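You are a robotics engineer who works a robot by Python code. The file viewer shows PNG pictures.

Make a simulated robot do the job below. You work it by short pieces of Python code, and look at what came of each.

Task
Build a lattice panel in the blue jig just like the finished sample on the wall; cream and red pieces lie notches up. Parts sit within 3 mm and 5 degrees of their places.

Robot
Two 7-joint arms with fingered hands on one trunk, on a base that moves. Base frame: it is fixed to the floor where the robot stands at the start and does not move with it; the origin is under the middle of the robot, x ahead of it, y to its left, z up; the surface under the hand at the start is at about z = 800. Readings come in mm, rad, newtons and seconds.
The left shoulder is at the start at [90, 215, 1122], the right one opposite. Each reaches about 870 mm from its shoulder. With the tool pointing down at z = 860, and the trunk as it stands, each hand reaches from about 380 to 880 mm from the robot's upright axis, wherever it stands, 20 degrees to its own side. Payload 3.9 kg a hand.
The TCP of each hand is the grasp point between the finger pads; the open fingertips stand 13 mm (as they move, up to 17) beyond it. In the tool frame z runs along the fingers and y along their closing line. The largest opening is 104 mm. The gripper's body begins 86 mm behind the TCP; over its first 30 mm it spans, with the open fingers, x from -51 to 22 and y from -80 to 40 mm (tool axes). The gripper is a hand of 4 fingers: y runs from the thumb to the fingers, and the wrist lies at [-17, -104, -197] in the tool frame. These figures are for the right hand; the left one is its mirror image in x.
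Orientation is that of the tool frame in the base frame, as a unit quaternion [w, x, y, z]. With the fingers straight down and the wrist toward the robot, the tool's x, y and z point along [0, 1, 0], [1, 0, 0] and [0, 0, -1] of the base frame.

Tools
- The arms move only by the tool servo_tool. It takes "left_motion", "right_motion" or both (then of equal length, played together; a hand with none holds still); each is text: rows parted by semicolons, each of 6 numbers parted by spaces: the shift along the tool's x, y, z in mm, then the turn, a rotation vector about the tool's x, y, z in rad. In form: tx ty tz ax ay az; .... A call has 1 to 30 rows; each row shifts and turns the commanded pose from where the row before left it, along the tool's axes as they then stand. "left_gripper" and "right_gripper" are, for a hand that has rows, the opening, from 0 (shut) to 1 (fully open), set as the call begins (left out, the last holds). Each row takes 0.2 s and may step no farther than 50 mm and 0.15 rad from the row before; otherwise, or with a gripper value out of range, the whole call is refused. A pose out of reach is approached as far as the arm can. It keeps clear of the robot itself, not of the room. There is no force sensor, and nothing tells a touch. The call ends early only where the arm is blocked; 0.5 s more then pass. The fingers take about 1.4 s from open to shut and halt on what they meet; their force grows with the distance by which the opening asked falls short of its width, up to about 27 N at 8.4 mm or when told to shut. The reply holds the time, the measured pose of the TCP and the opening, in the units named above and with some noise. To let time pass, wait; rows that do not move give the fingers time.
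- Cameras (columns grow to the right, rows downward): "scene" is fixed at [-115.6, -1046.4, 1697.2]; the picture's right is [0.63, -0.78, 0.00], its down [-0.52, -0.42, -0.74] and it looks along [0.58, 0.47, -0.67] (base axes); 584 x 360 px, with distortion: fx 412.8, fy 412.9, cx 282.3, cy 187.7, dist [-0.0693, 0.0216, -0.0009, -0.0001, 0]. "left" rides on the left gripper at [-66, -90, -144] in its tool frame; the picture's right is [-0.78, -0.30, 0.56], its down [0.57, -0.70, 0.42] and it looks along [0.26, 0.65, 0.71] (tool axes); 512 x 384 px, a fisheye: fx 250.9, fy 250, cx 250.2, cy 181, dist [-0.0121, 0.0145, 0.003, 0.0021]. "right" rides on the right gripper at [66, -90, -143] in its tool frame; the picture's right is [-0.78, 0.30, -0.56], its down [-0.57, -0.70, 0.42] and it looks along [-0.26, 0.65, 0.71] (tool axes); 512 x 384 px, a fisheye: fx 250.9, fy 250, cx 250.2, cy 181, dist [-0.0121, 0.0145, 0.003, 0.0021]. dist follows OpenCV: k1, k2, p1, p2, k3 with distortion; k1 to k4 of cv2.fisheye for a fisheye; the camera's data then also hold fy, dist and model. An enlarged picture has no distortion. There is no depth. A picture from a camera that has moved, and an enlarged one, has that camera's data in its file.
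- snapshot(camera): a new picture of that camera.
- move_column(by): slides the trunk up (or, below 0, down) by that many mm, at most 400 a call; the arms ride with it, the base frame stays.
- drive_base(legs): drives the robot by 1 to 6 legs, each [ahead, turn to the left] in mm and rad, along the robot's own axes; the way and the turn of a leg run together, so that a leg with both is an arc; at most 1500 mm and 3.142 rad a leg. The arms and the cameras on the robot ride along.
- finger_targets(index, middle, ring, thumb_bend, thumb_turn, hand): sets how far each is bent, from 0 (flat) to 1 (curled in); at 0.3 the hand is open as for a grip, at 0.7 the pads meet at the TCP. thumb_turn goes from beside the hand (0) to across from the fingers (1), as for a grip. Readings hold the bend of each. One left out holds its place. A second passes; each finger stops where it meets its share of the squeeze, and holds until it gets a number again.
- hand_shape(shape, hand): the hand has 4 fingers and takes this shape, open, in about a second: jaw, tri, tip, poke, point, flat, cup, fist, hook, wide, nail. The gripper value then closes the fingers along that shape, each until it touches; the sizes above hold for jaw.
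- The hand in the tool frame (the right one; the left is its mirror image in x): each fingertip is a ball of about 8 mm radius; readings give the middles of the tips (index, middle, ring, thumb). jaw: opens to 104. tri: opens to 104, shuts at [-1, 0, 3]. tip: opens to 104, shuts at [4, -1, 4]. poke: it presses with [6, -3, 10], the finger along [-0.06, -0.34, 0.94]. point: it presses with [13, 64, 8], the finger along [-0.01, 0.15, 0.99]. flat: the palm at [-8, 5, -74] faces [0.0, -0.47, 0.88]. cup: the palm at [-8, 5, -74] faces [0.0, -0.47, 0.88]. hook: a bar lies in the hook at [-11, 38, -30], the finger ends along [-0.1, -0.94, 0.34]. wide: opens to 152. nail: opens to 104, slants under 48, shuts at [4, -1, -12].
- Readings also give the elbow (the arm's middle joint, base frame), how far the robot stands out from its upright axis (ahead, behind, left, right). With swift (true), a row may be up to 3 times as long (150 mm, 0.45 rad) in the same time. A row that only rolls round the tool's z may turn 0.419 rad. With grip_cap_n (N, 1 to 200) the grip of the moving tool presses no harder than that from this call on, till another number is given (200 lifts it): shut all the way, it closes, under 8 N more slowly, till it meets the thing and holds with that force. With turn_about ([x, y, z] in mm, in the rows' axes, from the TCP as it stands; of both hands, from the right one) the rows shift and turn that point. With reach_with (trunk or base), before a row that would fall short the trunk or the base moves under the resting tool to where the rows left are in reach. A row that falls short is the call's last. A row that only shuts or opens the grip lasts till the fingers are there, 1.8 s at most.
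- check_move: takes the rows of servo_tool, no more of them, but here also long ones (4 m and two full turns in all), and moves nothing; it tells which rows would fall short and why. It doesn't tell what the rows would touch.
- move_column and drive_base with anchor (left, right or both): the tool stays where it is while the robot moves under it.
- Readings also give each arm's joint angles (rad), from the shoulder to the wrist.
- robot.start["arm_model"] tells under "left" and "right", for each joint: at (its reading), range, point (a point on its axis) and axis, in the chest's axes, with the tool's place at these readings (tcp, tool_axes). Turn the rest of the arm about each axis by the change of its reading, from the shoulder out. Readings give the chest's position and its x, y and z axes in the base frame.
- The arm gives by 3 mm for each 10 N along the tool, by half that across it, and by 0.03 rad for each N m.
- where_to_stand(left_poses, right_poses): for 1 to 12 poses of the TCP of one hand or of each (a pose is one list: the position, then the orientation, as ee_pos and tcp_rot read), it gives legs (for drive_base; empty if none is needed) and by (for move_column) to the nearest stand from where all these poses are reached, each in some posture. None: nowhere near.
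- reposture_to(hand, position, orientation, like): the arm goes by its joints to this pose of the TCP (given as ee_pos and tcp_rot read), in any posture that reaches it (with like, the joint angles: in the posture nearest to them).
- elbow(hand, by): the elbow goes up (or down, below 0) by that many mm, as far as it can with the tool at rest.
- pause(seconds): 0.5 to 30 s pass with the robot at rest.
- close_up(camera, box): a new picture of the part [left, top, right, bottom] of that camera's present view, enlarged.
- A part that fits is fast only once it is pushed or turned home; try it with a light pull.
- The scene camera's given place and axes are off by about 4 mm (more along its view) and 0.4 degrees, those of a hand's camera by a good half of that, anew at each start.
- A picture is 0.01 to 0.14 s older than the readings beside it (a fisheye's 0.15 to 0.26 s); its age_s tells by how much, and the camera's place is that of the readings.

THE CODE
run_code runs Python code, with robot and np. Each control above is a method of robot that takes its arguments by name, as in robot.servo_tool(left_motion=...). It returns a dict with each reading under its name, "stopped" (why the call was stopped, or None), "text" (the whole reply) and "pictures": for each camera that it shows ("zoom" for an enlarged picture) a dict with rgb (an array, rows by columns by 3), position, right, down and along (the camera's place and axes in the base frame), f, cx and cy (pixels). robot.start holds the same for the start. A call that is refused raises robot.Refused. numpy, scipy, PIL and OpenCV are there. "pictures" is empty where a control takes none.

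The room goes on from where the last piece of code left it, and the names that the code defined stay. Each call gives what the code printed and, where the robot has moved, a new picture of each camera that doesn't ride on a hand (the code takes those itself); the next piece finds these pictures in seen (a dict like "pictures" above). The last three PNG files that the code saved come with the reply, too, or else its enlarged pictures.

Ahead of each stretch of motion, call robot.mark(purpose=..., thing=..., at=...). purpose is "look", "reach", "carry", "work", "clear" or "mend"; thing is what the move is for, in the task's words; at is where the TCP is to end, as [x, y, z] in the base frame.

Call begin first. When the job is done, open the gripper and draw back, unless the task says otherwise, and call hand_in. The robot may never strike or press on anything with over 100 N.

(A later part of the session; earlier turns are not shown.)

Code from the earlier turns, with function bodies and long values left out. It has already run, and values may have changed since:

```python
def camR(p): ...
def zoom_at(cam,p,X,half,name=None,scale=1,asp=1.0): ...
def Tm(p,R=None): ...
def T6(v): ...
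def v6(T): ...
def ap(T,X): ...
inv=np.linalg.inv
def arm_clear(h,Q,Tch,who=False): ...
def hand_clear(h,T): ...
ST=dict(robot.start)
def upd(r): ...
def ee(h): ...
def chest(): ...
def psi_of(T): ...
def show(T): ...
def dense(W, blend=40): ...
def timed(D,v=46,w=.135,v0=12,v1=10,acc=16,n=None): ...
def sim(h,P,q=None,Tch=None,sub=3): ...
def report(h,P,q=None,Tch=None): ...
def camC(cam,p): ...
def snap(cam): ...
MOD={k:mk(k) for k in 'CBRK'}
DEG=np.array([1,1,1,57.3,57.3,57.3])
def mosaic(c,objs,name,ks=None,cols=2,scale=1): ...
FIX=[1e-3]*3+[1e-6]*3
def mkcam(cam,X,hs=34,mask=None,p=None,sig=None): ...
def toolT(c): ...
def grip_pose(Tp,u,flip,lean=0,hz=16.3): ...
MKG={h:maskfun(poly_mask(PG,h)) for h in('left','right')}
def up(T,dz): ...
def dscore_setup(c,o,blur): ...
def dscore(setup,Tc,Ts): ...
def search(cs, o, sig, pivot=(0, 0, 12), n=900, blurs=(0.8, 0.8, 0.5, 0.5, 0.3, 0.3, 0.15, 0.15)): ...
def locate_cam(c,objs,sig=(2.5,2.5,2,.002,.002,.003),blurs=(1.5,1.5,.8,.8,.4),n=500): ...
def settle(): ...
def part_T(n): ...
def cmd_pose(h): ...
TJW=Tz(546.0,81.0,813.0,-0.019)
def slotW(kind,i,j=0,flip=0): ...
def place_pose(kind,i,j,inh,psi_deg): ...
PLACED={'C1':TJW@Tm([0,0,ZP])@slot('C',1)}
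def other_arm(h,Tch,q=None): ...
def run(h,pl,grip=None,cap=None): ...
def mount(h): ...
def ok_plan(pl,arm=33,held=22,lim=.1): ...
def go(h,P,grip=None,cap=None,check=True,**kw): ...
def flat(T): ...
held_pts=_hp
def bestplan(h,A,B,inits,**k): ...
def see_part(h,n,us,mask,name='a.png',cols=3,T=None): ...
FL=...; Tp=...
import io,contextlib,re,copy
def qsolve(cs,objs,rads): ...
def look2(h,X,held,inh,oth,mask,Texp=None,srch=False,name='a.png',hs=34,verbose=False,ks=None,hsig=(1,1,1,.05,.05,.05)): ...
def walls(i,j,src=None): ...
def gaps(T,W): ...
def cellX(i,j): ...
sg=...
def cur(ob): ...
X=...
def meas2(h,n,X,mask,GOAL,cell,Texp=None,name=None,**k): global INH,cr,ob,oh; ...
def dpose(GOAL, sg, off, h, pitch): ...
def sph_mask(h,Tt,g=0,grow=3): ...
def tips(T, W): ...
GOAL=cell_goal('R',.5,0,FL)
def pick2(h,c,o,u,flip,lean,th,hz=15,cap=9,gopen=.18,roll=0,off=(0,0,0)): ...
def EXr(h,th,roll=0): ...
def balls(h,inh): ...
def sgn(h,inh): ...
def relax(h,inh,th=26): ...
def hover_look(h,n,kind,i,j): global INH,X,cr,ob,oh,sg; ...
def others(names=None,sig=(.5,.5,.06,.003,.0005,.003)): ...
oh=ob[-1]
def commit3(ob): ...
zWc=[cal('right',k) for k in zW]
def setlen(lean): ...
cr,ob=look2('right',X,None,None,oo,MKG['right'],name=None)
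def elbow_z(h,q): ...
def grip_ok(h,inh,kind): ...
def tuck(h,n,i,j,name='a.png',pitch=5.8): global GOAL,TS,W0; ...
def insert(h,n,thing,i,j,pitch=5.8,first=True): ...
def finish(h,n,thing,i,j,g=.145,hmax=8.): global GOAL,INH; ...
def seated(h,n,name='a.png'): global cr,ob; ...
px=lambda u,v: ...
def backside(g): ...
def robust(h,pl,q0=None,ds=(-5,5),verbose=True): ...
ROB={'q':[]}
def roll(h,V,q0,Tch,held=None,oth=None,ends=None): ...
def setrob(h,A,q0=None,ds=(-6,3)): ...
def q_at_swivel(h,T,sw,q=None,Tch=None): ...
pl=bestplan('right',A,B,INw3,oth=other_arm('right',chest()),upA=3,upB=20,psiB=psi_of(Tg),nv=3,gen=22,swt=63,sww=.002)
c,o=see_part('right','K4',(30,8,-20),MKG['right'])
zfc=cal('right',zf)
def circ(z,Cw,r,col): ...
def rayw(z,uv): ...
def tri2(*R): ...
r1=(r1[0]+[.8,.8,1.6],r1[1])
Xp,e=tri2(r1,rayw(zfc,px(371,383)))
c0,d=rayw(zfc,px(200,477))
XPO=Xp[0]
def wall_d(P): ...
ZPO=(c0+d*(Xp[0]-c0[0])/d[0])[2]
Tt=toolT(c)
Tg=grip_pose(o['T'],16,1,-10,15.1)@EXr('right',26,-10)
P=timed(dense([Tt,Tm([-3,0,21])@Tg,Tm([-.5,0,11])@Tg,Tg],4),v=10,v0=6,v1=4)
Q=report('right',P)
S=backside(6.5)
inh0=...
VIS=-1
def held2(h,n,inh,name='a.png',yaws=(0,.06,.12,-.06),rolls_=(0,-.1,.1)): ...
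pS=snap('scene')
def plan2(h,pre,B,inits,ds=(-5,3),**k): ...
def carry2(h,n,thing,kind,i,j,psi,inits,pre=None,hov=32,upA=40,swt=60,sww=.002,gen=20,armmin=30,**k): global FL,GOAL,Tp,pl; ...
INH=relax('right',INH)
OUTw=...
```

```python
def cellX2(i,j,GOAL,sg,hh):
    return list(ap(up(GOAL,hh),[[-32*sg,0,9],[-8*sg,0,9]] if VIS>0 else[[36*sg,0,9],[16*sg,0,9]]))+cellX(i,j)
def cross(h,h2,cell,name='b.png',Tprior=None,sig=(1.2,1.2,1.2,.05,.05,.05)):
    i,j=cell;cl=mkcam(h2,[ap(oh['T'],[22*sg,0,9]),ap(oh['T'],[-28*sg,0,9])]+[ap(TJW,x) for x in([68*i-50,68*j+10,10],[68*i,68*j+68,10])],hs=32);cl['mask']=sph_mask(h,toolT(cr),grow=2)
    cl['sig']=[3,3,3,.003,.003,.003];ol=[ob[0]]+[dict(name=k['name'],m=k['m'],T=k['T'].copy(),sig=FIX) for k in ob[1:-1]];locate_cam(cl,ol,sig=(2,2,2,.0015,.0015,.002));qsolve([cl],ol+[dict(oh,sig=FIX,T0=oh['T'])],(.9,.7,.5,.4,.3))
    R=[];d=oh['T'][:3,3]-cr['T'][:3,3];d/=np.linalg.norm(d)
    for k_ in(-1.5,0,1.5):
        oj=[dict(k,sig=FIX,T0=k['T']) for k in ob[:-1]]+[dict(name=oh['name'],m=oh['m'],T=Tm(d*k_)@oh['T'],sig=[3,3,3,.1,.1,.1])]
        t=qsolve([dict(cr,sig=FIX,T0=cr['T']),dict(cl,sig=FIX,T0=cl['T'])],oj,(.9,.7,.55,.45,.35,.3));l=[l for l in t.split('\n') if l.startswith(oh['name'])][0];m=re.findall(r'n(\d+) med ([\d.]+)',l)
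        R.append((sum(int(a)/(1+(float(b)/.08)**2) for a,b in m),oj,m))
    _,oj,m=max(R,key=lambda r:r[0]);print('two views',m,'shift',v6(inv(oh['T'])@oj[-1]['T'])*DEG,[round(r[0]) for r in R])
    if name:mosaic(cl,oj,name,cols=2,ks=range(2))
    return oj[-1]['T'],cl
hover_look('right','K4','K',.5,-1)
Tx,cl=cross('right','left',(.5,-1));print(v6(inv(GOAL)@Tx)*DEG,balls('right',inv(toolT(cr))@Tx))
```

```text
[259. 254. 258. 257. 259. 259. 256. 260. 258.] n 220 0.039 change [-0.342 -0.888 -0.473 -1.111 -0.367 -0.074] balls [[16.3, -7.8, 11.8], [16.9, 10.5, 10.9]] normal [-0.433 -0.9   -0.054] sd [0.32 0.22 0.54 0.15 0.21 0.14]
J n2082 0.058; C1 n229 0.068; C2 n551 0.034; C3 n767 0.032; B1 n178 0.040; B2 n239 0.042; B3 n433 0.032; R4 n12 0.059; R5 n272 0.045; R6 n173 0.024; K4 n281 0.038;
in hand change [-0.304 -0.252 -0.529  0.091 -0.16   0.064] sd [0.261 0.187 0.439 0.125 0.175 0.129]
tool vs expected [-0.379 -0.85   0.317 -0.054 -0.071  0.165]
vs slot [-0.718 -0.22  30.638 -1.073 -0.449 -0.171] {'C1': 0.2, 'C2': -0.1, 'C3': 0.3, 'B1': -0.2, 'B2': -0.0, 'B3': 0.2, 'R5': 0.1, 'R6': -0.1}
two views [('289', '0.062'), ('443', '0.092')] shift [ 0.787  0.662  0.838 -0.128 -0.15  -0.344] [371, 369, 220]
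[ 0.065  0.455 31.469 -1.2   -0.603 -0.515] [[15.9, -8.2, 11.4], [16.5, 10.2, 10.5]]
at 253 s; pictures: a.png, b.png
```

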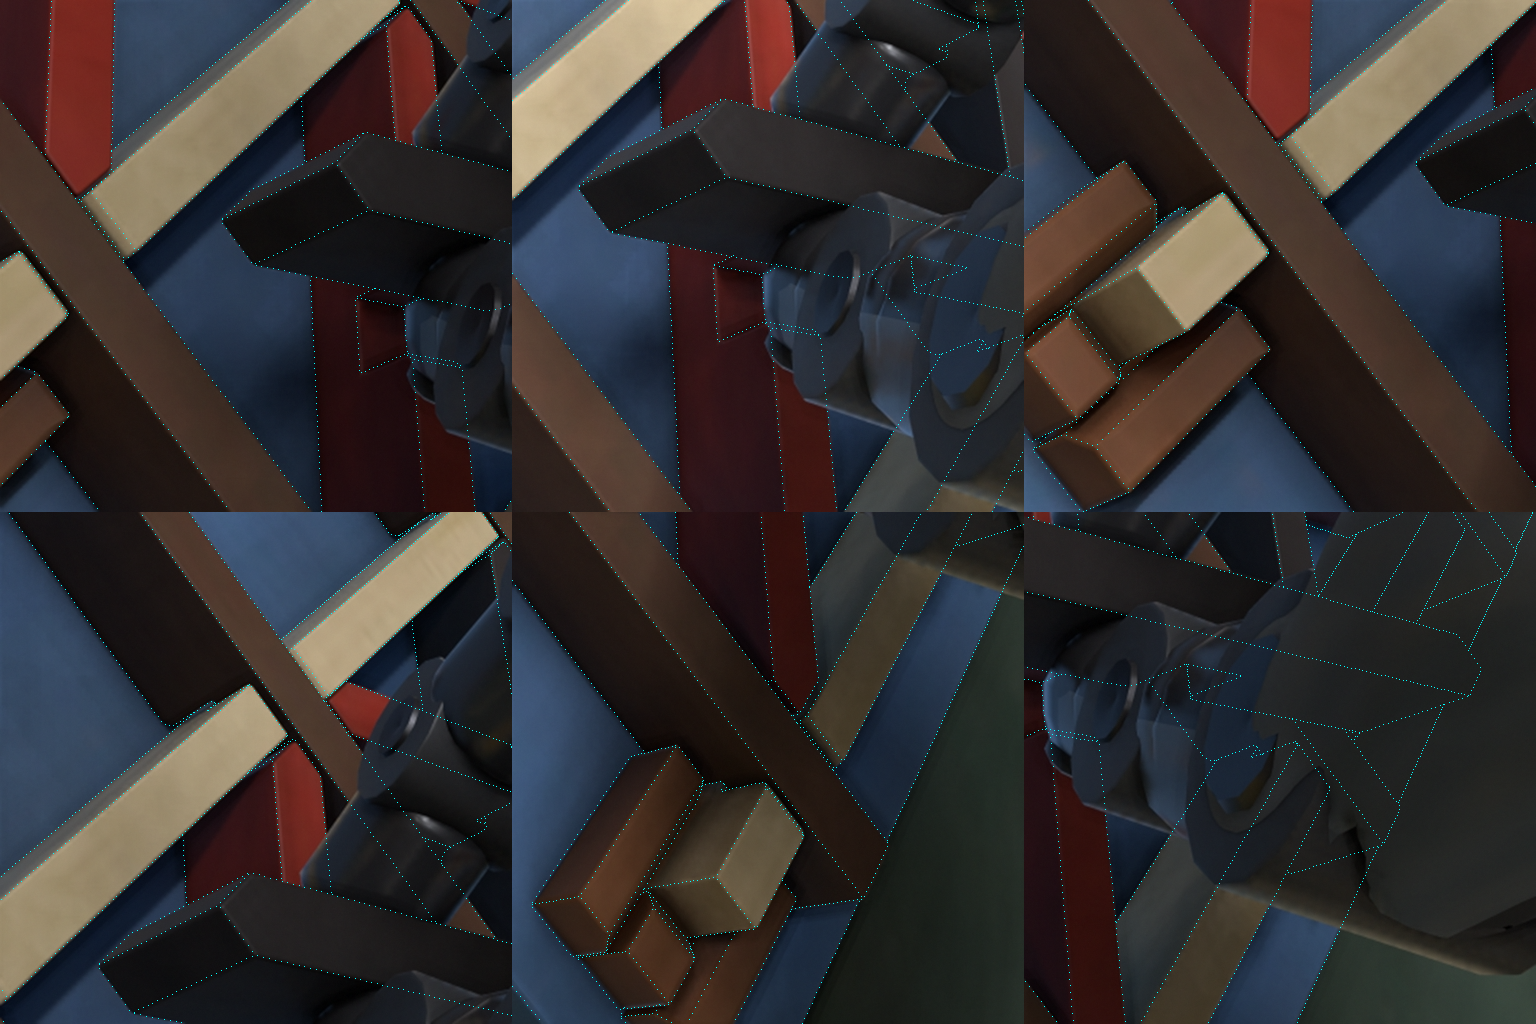

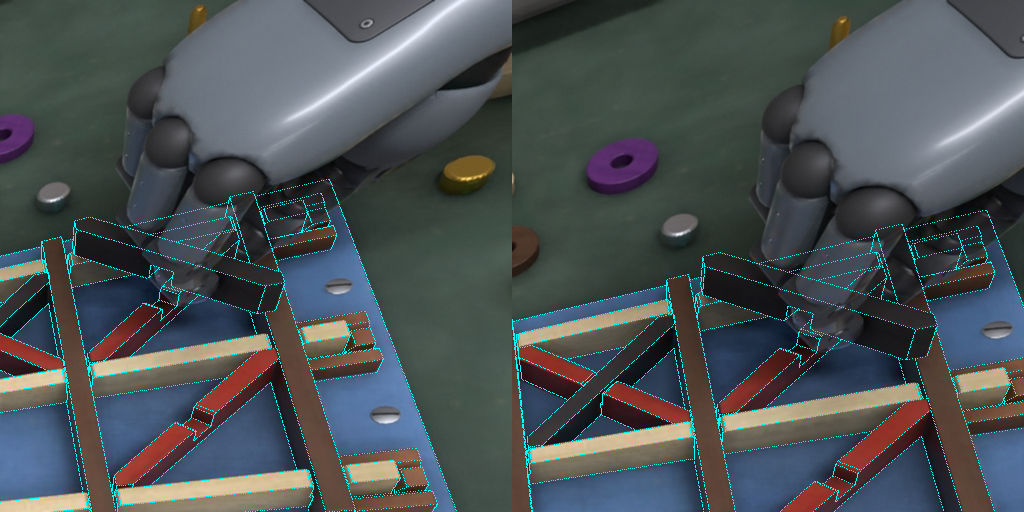

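```python
setlen(-8)
meas2_1=meas2
def meas2(h,n,X,mask,GOAL,cell,Texp=None,name=None,**k):
    global INH
    if VIS>0:return meas2_1(h,n,X,mask,GOAL,cell,Texp,name,**k)
    global cr,ob,oh
    cr,ob=look2(h,X,n,INH,others(),mask,Texp=Texp,name=name,hsig=(.6,.6,.6,.05,.05,.05));oh=ob[-1]
    if oh['med']>.055:
        I=held2(h,n,INH,name=None,yaws=(0,.04,-.04),rolls_=(0,-.05,.05));cr,ob=look2(h,X,n,I,others(),mask,name=name,hsig=(.6,.6,.6,.05,.05,.05));oh=ob[-1]
    oh['T']=cross(h,'left' if h=='right' else 'right',cell)[0];W=walls(*cell,cur(ob));g=gaps(oh['T'],W)
    print('part vs goal',v6(inv(GOAL)@oh['T'])*DEG,'gaps',dict(zip([w[0] for w in W],g.round(2).tolist())));return g
INH=inv(toolT(cr))@Tx;meas2('right','K4',X,MKG['right'],GOAL,(.5,-1))
tuck('right','K4',.5,-1)
```

```text
J n2085 0.058; C1 n233 0.064; C2 n550 0.035; C3 n767 0.032; B1 n178 0.041; B2 n239 0.042; B3 n439 0.033; R4 n12 0.035; R5 n279 0.043; R6 n173 0.034; K4 n296 0.055;
in hand change [ 0.061 -0.62  -0.157 -0.242 -0.028  0.851] sd [0.225 0.159 0.372 0.118 0.163 0.143]
two views [('295', '0.047'), ('443', '0.067')] shift [ 0.031  0.332  0.439  0.248  0.558 -0.445] [476, 480, 229]
part vs goal [ 0.144  0.173 31.757 -1.197 -0.066 -0.114] gaps {'C1': 0.45, 'C2': 0.95, 'B1': 1.04, 'B3': 0.64}
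red notch vs cell centre [0.12 0.1 ]
[0.76 0.76 0.78 0.78] [({'C1': 0.05, 'B1': 0.05}, 13.9), ({'C2': 1.51, 'B3': 1.57}, 21.9)]
right [573.30,6.00,847.90] psi 108.77 tilt -5.47,-4.16 gap 7.4 q [ 0.604  0.571 -0.89   1.649  1.023 -0.86  -0.405] sw [54.] chest [123.3, -337.1, 1256.4] t 254.5
J n1936 0.061; C1 n218 0.052; C2 n545 0.041; C3 n718 0.049; B1 n170 0.032; B2 n216 0.050; B3 n433 0.035; R5 n141 0.028; R6 n152 0.028; K4 n288 0.039;
in hand change [-0.137 -0.011 -0.416 -0.134 -0.255 -0.423] sd [0.23  0.163 0.384 0.119 0.164 0.132]
tool vs expected [-0.97   0.821 -0.546  0.055  0.12  -0.239]
two views [('288', '0.041'), ('413', '0.105')] shift [0.229 0.11  0.314 0.018 0.04  0.063] [376, 380, 380]
part vs goal [-1.973 -0.304 18.692 -0.061 -6.136 -0.124] gaps {'C1': 0.23, 'C2': 2.0, 'B1': 0.09, 'B3': 2.17}
[({'C1': -0.54, 'B1': -0.75}, 14.2), ({'C2': 2.04, 'B3': 2.54}, 22.7)] red [[0.35, -2.02, 18.69]]
far gaps [2.   2.17]
at 255 s; pictures: scene, a.png, b.png
```

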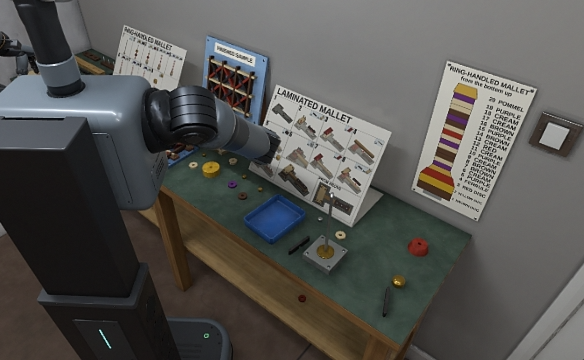

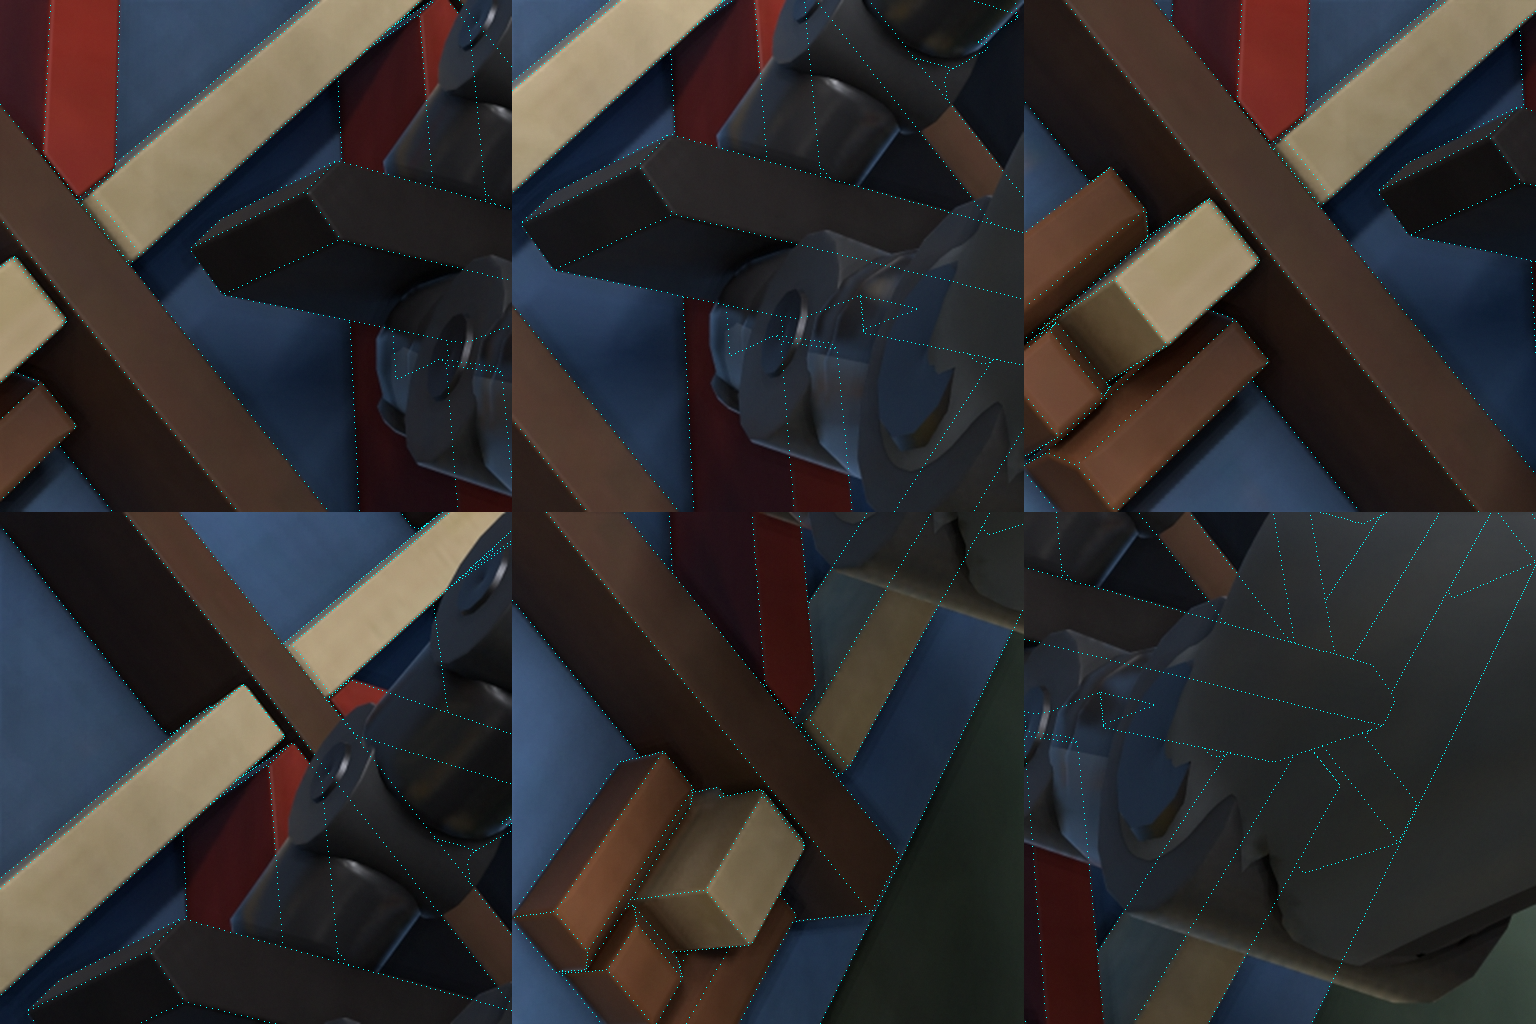

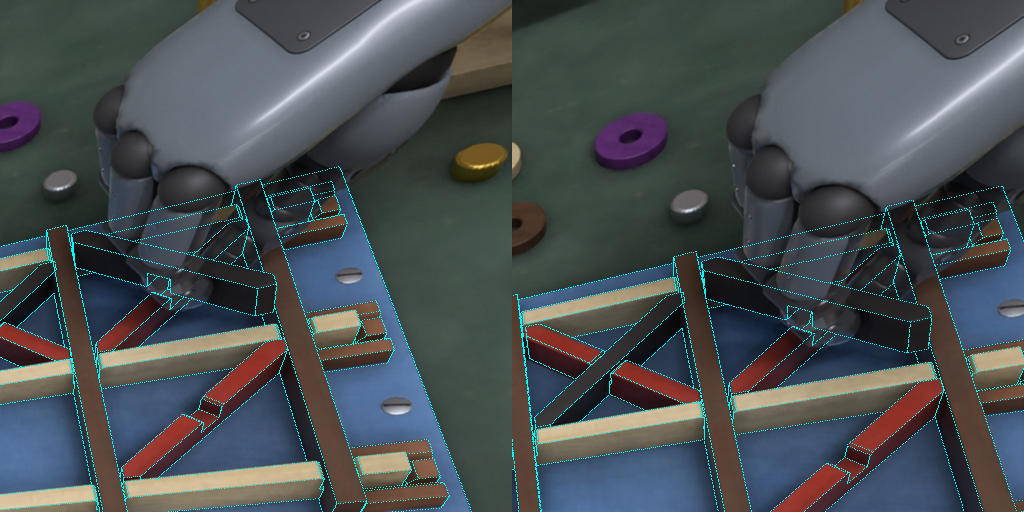

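```python
print(insert('right','K4','second black diagonal',.5,-1,first=False))
```

```text
right [570.20,2.40,836.70] psi 109.34 tilt -7.97,-9.97 gap 7.4 q [ 0.529  0.583 -0.906  1.696  0.887 -0.759 -0.403] sw [53.] chest [123.3, -337.1, 1256.4] t 256.0
J n1935 0.056; C1 n206 0.090; C2 n452 0.038; C3 n778 0.042; B1 n159 0.038; B2 n232 0.042; B3 n363 0.039; R5 n48 0.030; R6 n158 0.030; K4 n193 0.032;
in hand change [-0.421 -0.144 -0.336  0.152  0.15  -0.014] sd [0.279 0.179 0.41  0.168 0.274 0.238]
tool vs expected [-0.404 -0.155  0.709  0.019 -0.209  0.129]
two views [('194', '0.039'), ('376', '0.130')] shift [ 0.44   0.226  0.452 -0.005 -0.062  0.053] [260, 260, 153]
part vs goal [-0.471  0.41   9.806  0.223  0.261 -0.119] gaps {'C1': 0.77, 'C2': 1.28, 'B1': 1.31, 'B3': 0.41}
[({'C1': 0.09, 'B1': 0.89}, 10.0), ({'C2': 1.27, 'B3': 0.79}, 9.6)] red [[-0.37, -0.52, 9.81]]
finger room [(3, -1.5, [0.5, 0.9, 0.2, -4.0]), (5, -0.2, [1.3, 2.6, 0.2, -2.4]), (7, 1.3, [2.5, 4.5, 0.2, -0.6]), (9, 2.4, [3.8, 6.3, 0.3, 1.2])]
True
at 257 s; pictures: scene, a.png, b.png
```

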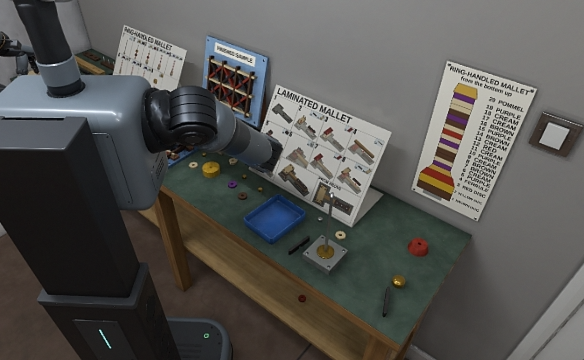

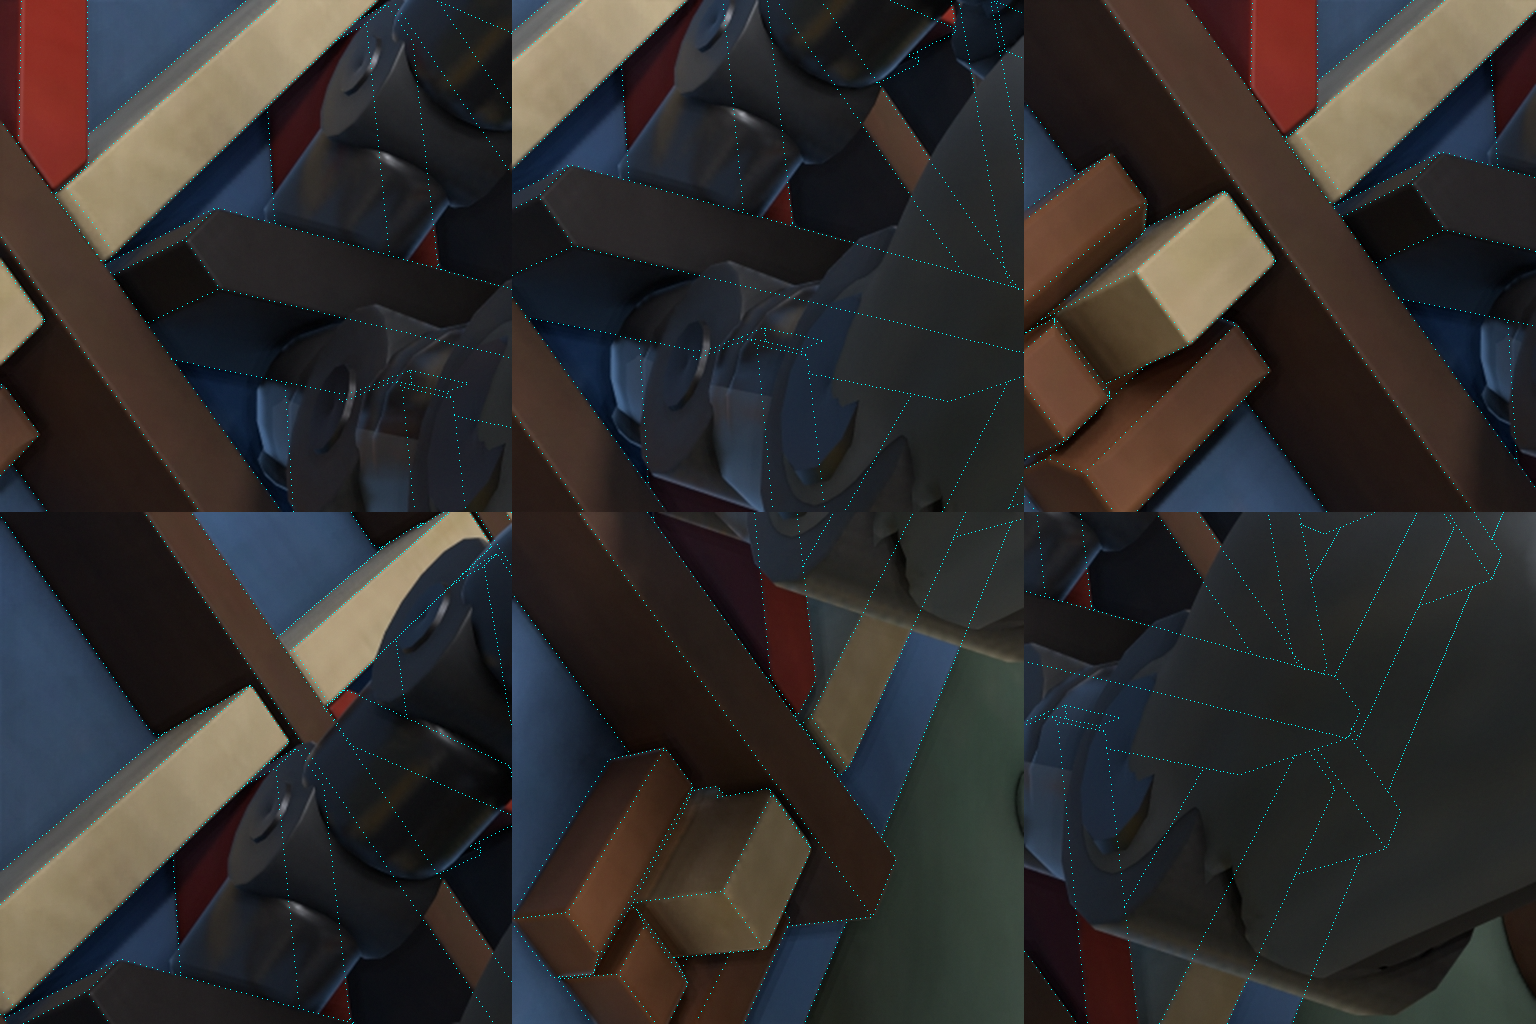

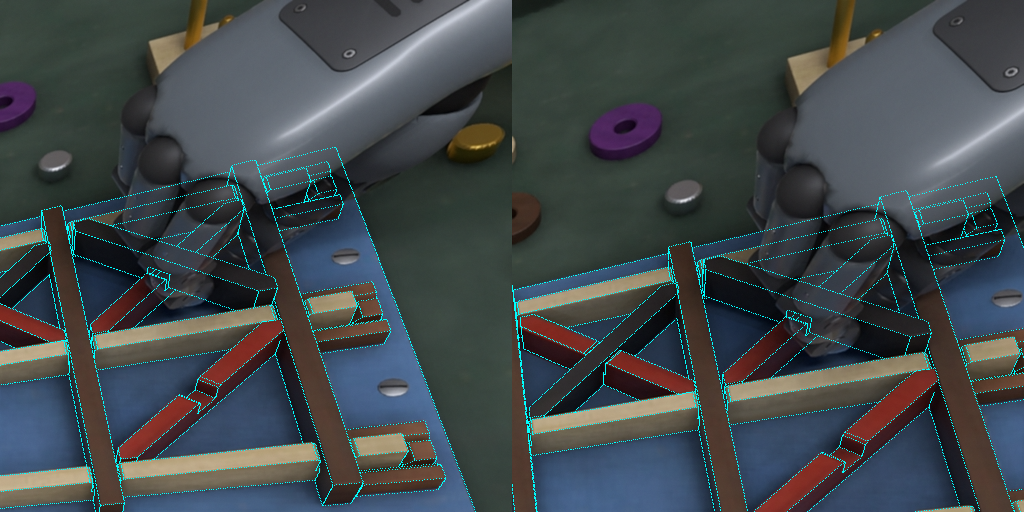

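```python
print(finish('right','K4','second black diagonal',.5,-1,g=.135,hmax=7.5))
pL=snap('left');zoom_at('left',pL,ap(GOAL,[0,0,9]),26,'b.png',2);
```

```text
red notch vs cell centre [0.41 0.37]
release height 7.0 [ 0.1  2.   4.  13.7 23.9 -1.5 -1.5  6.5]
right [569.10,3.20,835.30] psi 109.29 tilt -7.82,-9.48 gap 7.4 q [ 0.531  0.581 -0.908  1.691  0.895 -0.763 -0.405] sw [53.] chest [123.4, -337.1, 1256.4] t 257.0
J n1948 0.057; C1 n198 0.085; C2 n418 0.035; C3 n766 0.056; B1 n160 0.049; B2 n231 0.049; B3 n363 0.038; R5 n32 0.034; R6 n170 0.038; K4 n83 0.066;
K4 n 67 0.038 vs goal [ 0.355  0.574 -0.225  1.26   0.229 -1.626] {'C1': -0.1, 'C2': -0.0, 'C3': 0.3, 'B1': -0.1, 'B2': 0.0, 'B3': 0.2, 'R6': -0.1, 'K4': 1.3} [[7.0, 11.0, 2.9], [-0.9, -12.8, 2.1]]
False
at 259 s; pictures: scene, a.png, b.png
```

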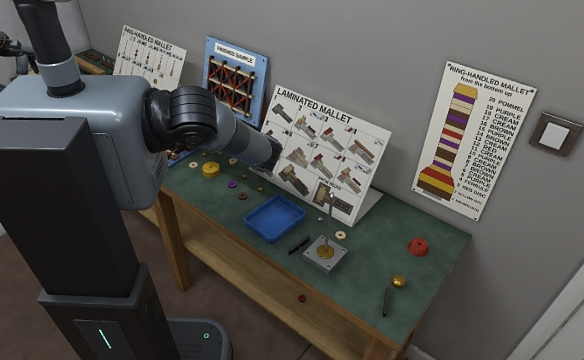

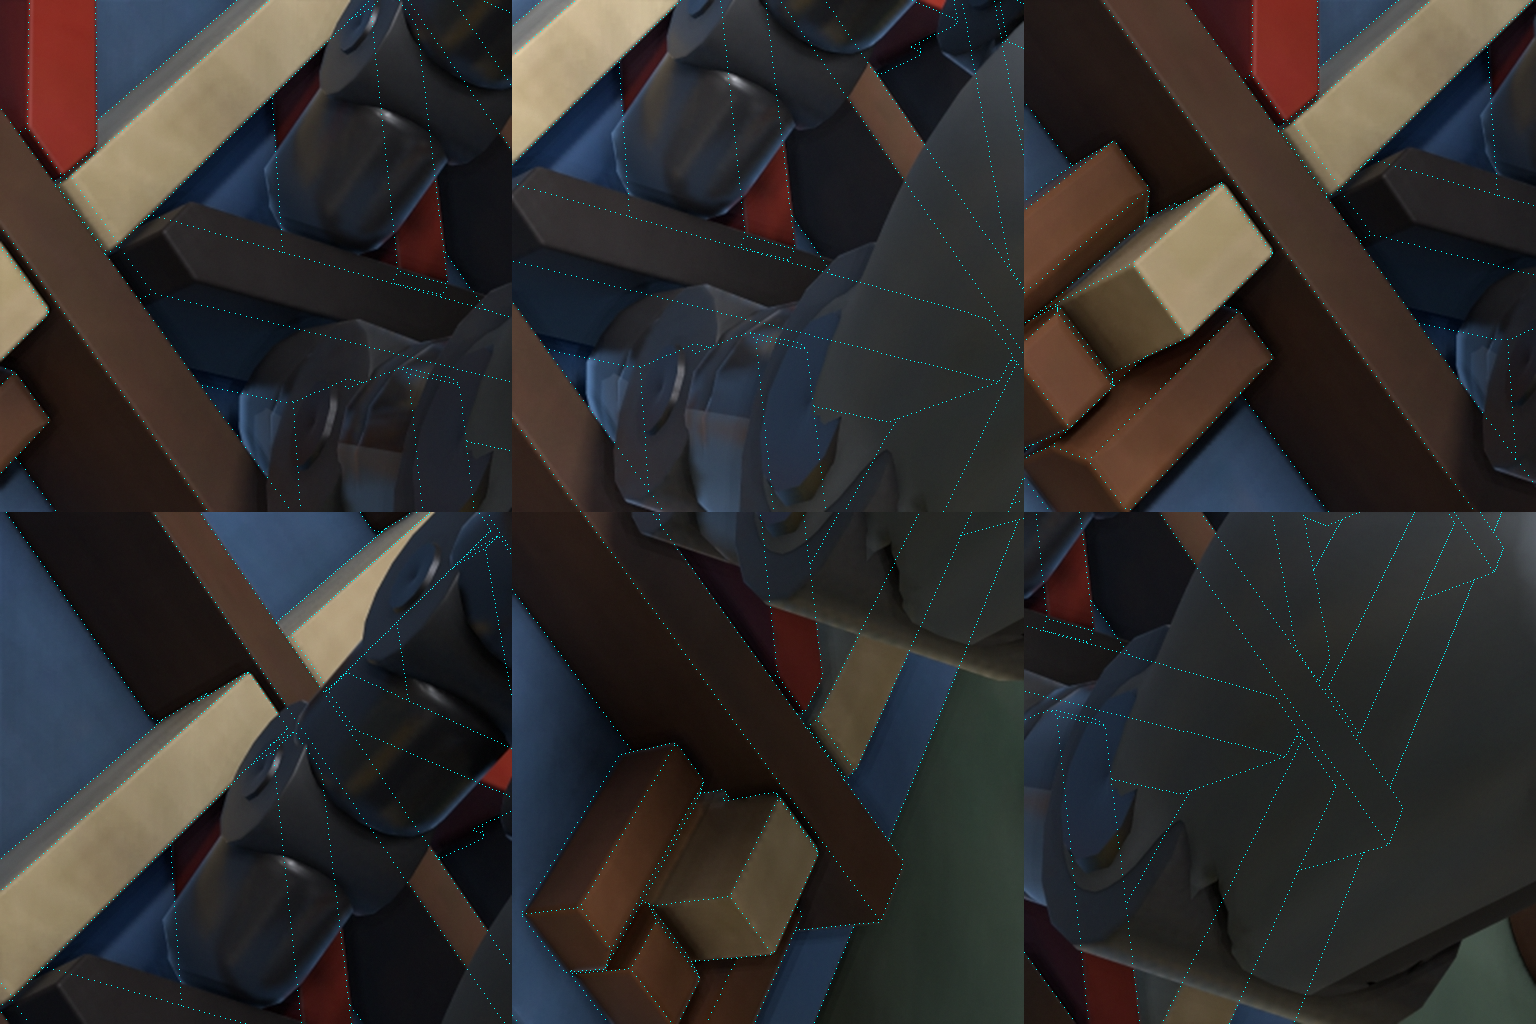

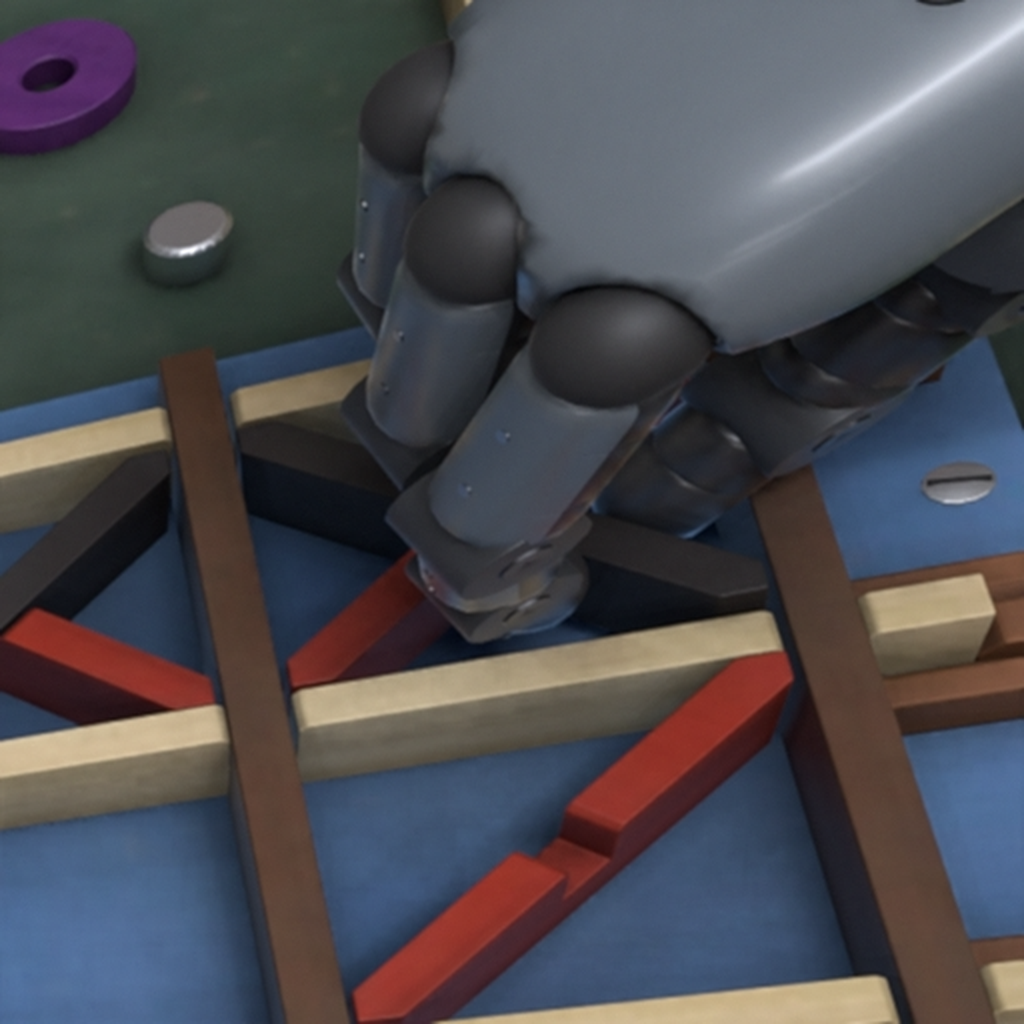

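```python
settle();PLACED.pop('K4');print(ST['right_finger_gap'],np.array(ST['right_fingertips'])[[0,3]].tolist(),ST['right_bend'])
def free_fit(h,h2,n,cell,hs=(0,2,4,6),pitches=(-5,-2.5,0,2.5,5),g=4):
    global cr,ob,oh
    i,j=cell;cr,ob=look2(h,X,None,None,others(),MKG[h],name=None);cams=[dict(cr,sig=FIX,T0=cr['T'])]
    if h2:
        cl=mkcam(h2,[ap(GOAL,[22*sg,0,9]),ap(GOAL,[-28*sg,0,9])]+[ap(TJW,x) for x in([68*i-50,68*j+10,10],[68*i,68*j+68,10])],hs=32);cl['mask']=sph_mask(h,toolT(cr),g=g,grow=2)
        cl['sig']=[3,3,3,.003,.003,.003];ol=[ob[0]]+[dict(name=k['name'],m=k['m'],T=k['T'].copy(),sig=FIX) for k in ob[1:]];locate_cam(cl,ol,sig=(2,2,2,.0015,.0015,.002));qsolve([cl],ol,(.9,.7,.5,.4,.3));cams.append(dict(cl,sig=FIX,T0=cl['T']))
    R=[]
    for hh in hs:
        for pt in pitches:
            o_=dict(name=n,m=MOD[n[0]],T=dpose(GOAL,sg,0,hh,pt),sig=[1,1,2,.06,.06,.02]);a=[dict(k,sig=FIX,T0=k['T']) for k in ob]+[o_];t=qsolve([dict(k) for k in cams],a,(1.2,.9,.6,.45,.3))
            m=re.findall(r'n(\d+) med ([\d.]+)',[l for l in t.split('\n') if l.startswith(n)][0]);R.append((sum(int(a_)/(1+(float(b)/.08)**2) for a_,b in m),o_,m))
    R.sort(key=lambda r:-r[0]);print([(round(r[0]),r[2],(v6(inv(GOAL)@r[1]['T'])*DEG).round(1).tolist()) for r in R[:3]]);oh=R[0][1];ob=ob+[oh];mosaic(cr,ob,'a.png',cols=3,ks=range(3))
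    if h2:mosaic(cams[1],ob,'b.png',cols=2,ks=range(2))
    print(tips(oh['T'],walls(i,j,cur(ob))),'balls',ap(inv(oh['T'])@toolT(cr),np.array(ST[h+'_fingertips'])[[0,3]]).round(1).tolist())
free_fit('right','left','K4',(.5,-1))
```

```text
15.9 [[7.0, 11.0, 2.9], [-0.9, -12.8, 2.1]] [0.69, 1.0, 1.0, 0.64, 1.0]
J n1942 0.057; C1 n200 0.079; C2 n418 0.041; C3 n765 0.056; B1 n160 0.047; B2 n231 0.054; B3 n364 0.037; R5 n38 0.044; R6 n169 0.037;
[(198, [('105', '0.071'), ('279', '0.080')], [1.0, 0.5, 0.2, 1.5, 0.2, -0.3]), (198, [('105', '0.068'), ('280', '0.082')], [0.9, 0.5, 0.2, 1.5, 0.2, -0.3]), (191, [('105', '0.070'), ('263', '0.080')], [0.9, 0.5, 0.3, 1.4, 0.3, -0.3])]
[({'C1': 1.56, 'B1': 1.29}, 0.3), ({'C2': -0.08, 'B3': 0.69}, -0.0)] balls [[13.1, -11.7, 19.7], [15.9, 13.1, 17.9]]
at 259 s; pictures: scene, a.png, b.png
```

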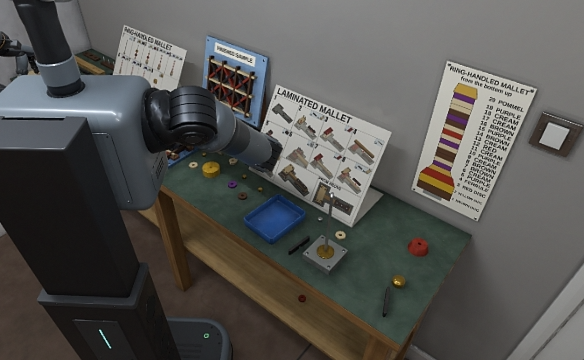

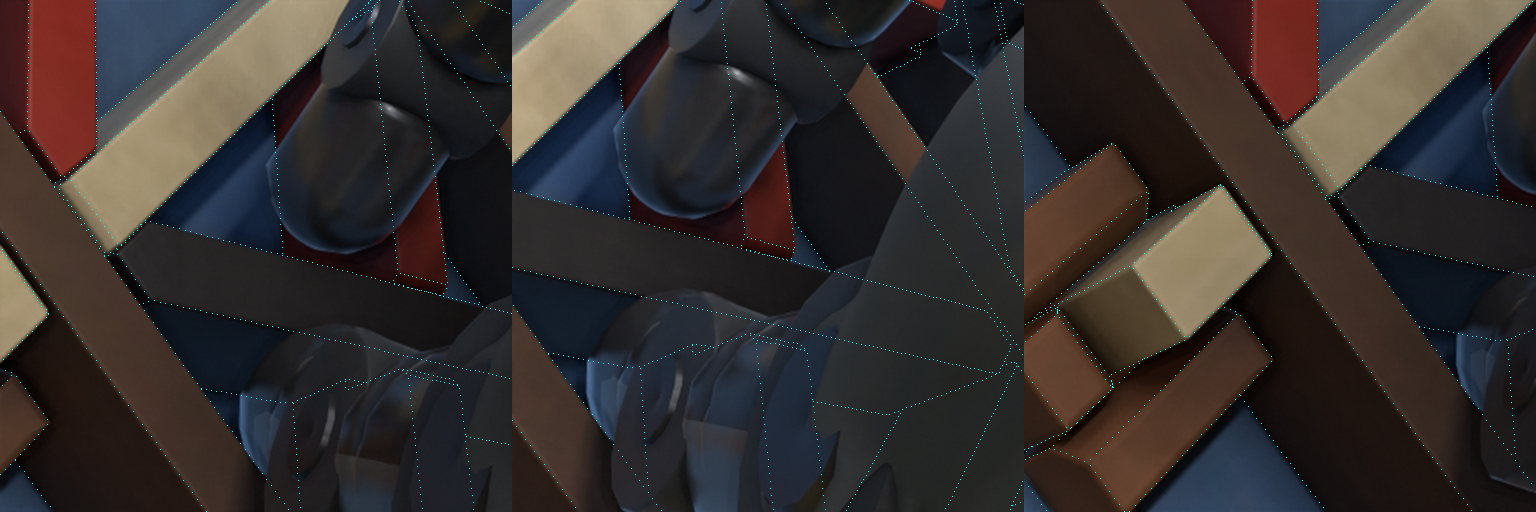

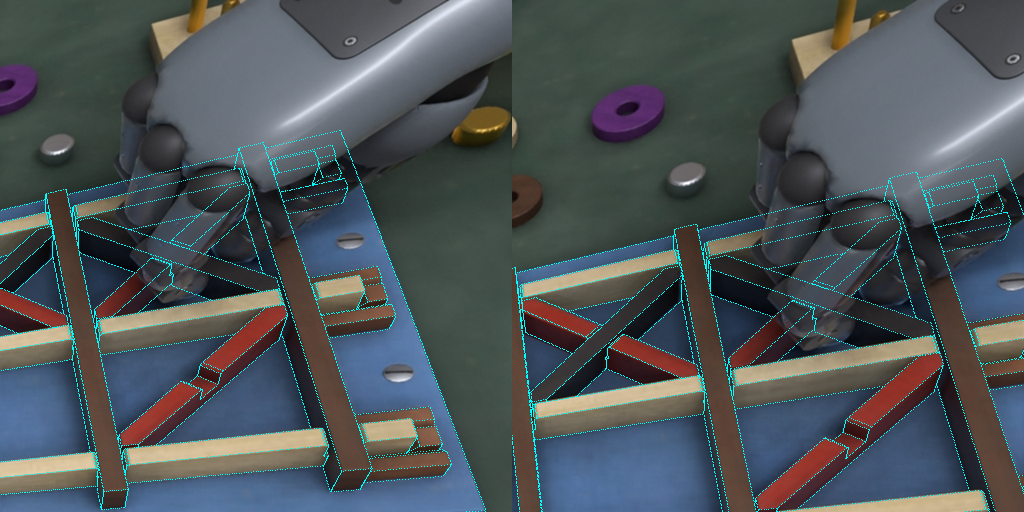

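```python
PLACED['K4']=flat(oh['T']);commit3(ob[:-1]);VIS=1;setlen(15)
_seated=seated
def seated(h,n,name='a.png',wait=True):
    if wait:settle()
    return _seated(h,n,name)
def reach2(h,n,thing,u,fl,lean,th,inits,rl=0,hov=38,upA=35,upB=35,swt=58,sww=.002,gen=20,pre=None,armmin=30,off=(0,0,0),go_=True,grip=None,**k):
    global pl,Tg
    Tg=grip_pose(part_T(n),u,fl,lean,15)@EXr(h,th,rl);print(show(Tg),hand_clear(h,Tg));B=Tm(off)@up(Tg,hov)
    pl=plan2(h,pre,B,inits,tail=Tg if not any(off) else None,upA=upA,upB=upB,psiB=psi_of(Tg),nv=3,gen=gen,swt=swt,sww=sww,**k)
    if ok_plan(pl,arm=armmin) and pl['rb'] and go_:
        robot.mark(purpose='reach',thing=thing,at=[float(v) for v in Tg[:3,3]]);run(h,pl,grip);return True
    print('not run',pl['o']['arm'].round(),pl['o']['hand'].round(),pl['o']['lim'].round(2));return False
INk=[[[640,-200,1010,1.8,.08,.05],[640,-474,1004,1.7,.06,.07],[621,-760,960,1.5,0,.05]],[[600,-200,983,1.8,.05,.05],[635,-420,980,1.9,.05,.05],[640,-740,950,1.7,0,0]]]
if reach2('right','K3','third black diagonal',16,0,15,26,INk,rl=-4,swt=62):
    c,o=see_part('right','K3',(-30,-5,20),MKG['right'])
```

```text
C1 [67.95 -0.27] 89.95; C2 [-0.45 -0.64] -89.95; C3 [-68.12  -0.62] -90.03; B1 [  0.11 -34.19] 0.0; B2 [-0.05 33.64] 0.02; B3 [   0.04 -102.96] -179.98; R4 [33.23 -0.32] 44.25; K2 [33.81 -0.55] -45.4; R5 [ 33.75 -68.18] 134.75; R6 [-33.65 -68.31] -45.52; K4 [ 33.47 -69.01] -135.3; 
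[512.07,-891.63,817.48] psi 87.55 tilt -9.99,-11.87 (164, 'rod')
[np.float64(17.5), np.float64(17.5)]
cost 17.5 rows 26 arm 45 hand 49 clut 15 self 180 lim 0.22(j6) err 0.025 sw 87 zmax 990 tilt 12 [-0.69   0.906  0.856  0.643  1.883 -1.788 -2.48 ] [[619.11, -238.62, 1012.08, 1.67, 0.05, 0.09], [628.23, -474.77, 974.08, 1.76, -0.02, 0.11], [627.48, -710.51, 913.98, 1.77, -0.13, 0.12]]
robust True [(-5, 34, np.float64(0.17), 77), (3, 68, np.float64(0.2), 88)]
right [512.70,-890.80,853.70] psi 87.58 tilt -10.03,-11.86 gap 15.8 q [-0.791  0.833  0.986  0.866  1.876 -1.822 -2.349] sw [79.] chest [125.2, -338.2, 1259.1] t 264.8
predicted q [-0.831  0.862  0.926  0.864  1.959 -1.788 -2.357] sw [86.]
scores [441. 435. 435.]
K3 d [ 0.69  0.66 -0.48 -0.1   0.07 -0.06] sd [0.98 0.99 0.91 0.05 0.05 0.08]  | n371 med 0.054
cam right [ 0.07 -0.03 -0.11  0.11  0.14  0.05]
K3 [ 495.442 -896.663  800.551   -0.003    0.001    0.383] moved [ 1.048 -0.367 -1.292 -0.173  0.105 -0.019]
at 265 s; pictures: scene, a.png
```

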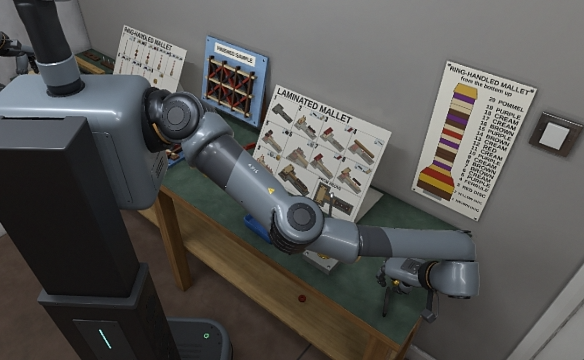

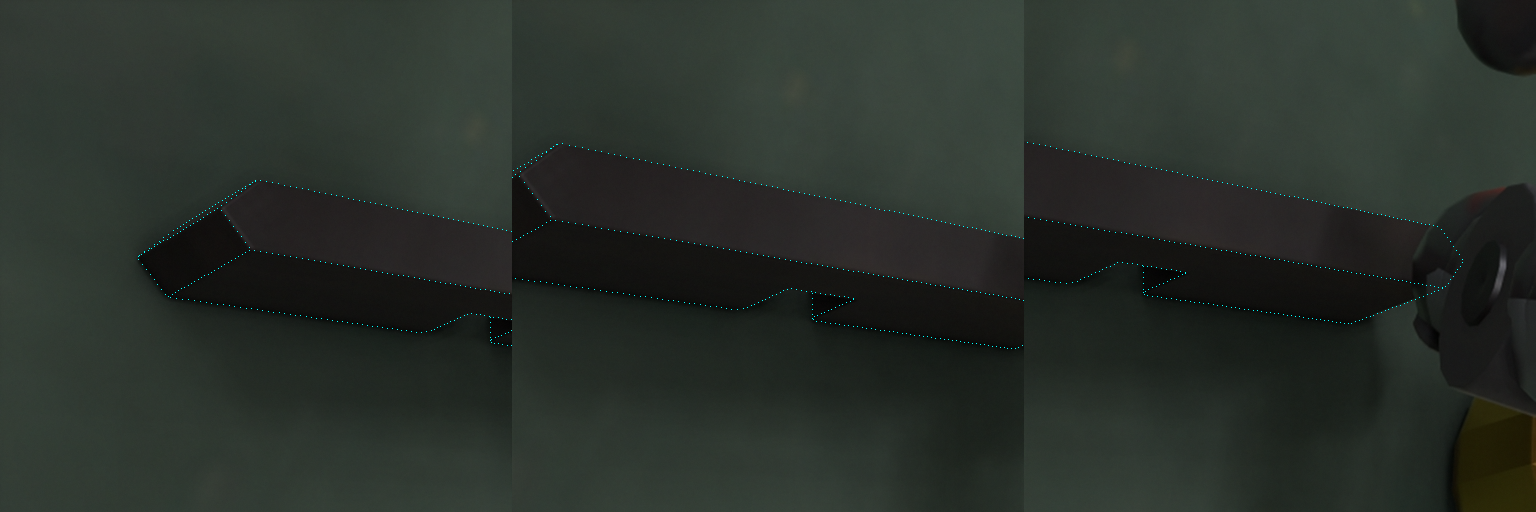

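```python
pL=snap('left');ZR1l=zoom_at('left',pL,np.array([735,-185,850.]),32);pS=snap('scene');ZR1s2=zoom_at('scene',pS,np.array([735,-185,850.]),32)
def descent_ok2(h,c,o,u,fl,lean,th,rl=0,m=22,hz=15):
    Tg=grip_pose(o['T'],u,fl,lean,hz)@EXr(h,th,rl);Q=report(h,timed(dense([toolT(c),Tg])));return o['ok'] and arm_clear(h,Q,chest()).min()>m
if descent_ok2('right',c,o,16,0,15,26,-4):
    inh0=pick2('right',c,o,16,0,15,26,hz=15.3,roll=-4)
    INH=held2('right','K3',inh0,name='b.png')
    if grip_ok('right',INH,'K'):
        INH=relax('right',INH)
        OUTk=[[[627,-720,930,1.75,-.1,.1],[628,-475,985,1.76,0,.1],[600,-230,1000,1.8,.05,.05]],[[621,-745,952,1.6,0,.05],[628,-474,1004,1.8,.06,.07],[580,-200,980,1.9,.08,0]]]
        ok=carry2('right','K3','third black diagonal','K',-.5,-1,113,OUTk,swt=56)
        if ok:hover_look('right','K3','K',-.5,-1)
```

```text
right rows 3 ik True arm clear 53 bench hand (163, 'rod') lim 0.2 q [-0.67   0.874  0.918  0.665  1.805 -1.801 -2.468] swivel [80.]
right [513.20,-892.60,817.00] psi 87.41 tilt -9.46,-11.85 gap 20.0 q [-0.665  0.881  0.923  0.651  1.794 -1.805 -2.475] sw [79.] chest [125.2, -338.3, 1259.1] t 266.6
[[6.9, 6.7, 3.6], [-2.0, -10.7, 1.5]]
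[371. 371. 368. 371. 372. 371. 369. 371. 372. 368. 370. 369.] n 297 0.037 change [-0.351 -2.119  0.953 -1.64  -0.108  3.581] balls [[16.9, 8.1, 11.5], [15.8, -11.5, 11.7]] normal [0.497 0.864 0.081] sd [0.14 0.07 0.15 0.1  0.07 0.05]
[525.08,25.84,828.78] psi 109.64 tilt -10.63,-11.78
[np.float64(17.5), np.float64(17.2)]
cost 17.2 rows 26 arm 45 hand 43 clut 15 self 155 held 6 lim 0.20(j6) err 0.019 sw 46 zmax 971 tilt 12 [ 0.477  0.486 -0.953  1.692  0.699 -0.701 -0.315] [[594.05, -781.95, 949.64, 1.71, -0.01, 0.05], [632.9, -536.71, 975.04, 1.91, 0.06, 0.11], [601.32, -246.74, 969.74, 1.95, 0.1, 0.08]]
robust True [(-5, 31, np.float64(0.18), 41), (3, 57, np.float64(0.18), 47)]
right [526.00,26.80,861.10] psi 109.56 tilt -10.57,-11.73 gap 4.1 q [ 0.48   0.499 -0.904  1.778  0.702 -0.792 -0.297] sw [45.] chest [125.0, -336.9, 1258.1] t 273.8
predicted q [ 0.494  0.512 -0.926  1.771  0.705 -0.77  -0.278] sw [47.]
[561. 560. 561. 563. 563. 563. 560. 560. 560.] n 213 0.028 change [-2.612 -0.298 -1.451 -0.979 -2.017 -0.3  ] balls [[18.6, 7.7, 11.0], [18.6, -11.0, 11.7]] normal [0.435 0.895 0.099] sd [0.17 0.11 0.23 0.11 0.16 0.1 ]
J n1701 0.054; C1 n83 0.035; C2 n303 0.052; C3 n884 0.073; B1 n333 0.040; B2 n320 0.086; B3 n391 0.042; K2 n13 0.015; R5 n138 0.064; R6 n430 0.046; K4 n126 0.095; K3 n383 0.029;
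in hand change [-0.073 -0.101  0.289  0.224 -0.185 -0.107] sd [0.136 0.104 0.21  0.101 0.131 0.08 ]
tool vs expected [-0.764  0.833 -0.652  0.124 -0.028 -0.128]
vs slot [-1.865 -0.113 31.777 -0.906 -2.186 -0.306] {'C1': 0.0, 'C2': 0.0, 'C3': 0.1, 'B1': -0.1, 'B2': -0.1, 'B3': -0.4, 'R5': -0.1, 'R6': -0.4, 'K4': 0.3}
at 274 s; pictures: scene, b.png, a.png
```

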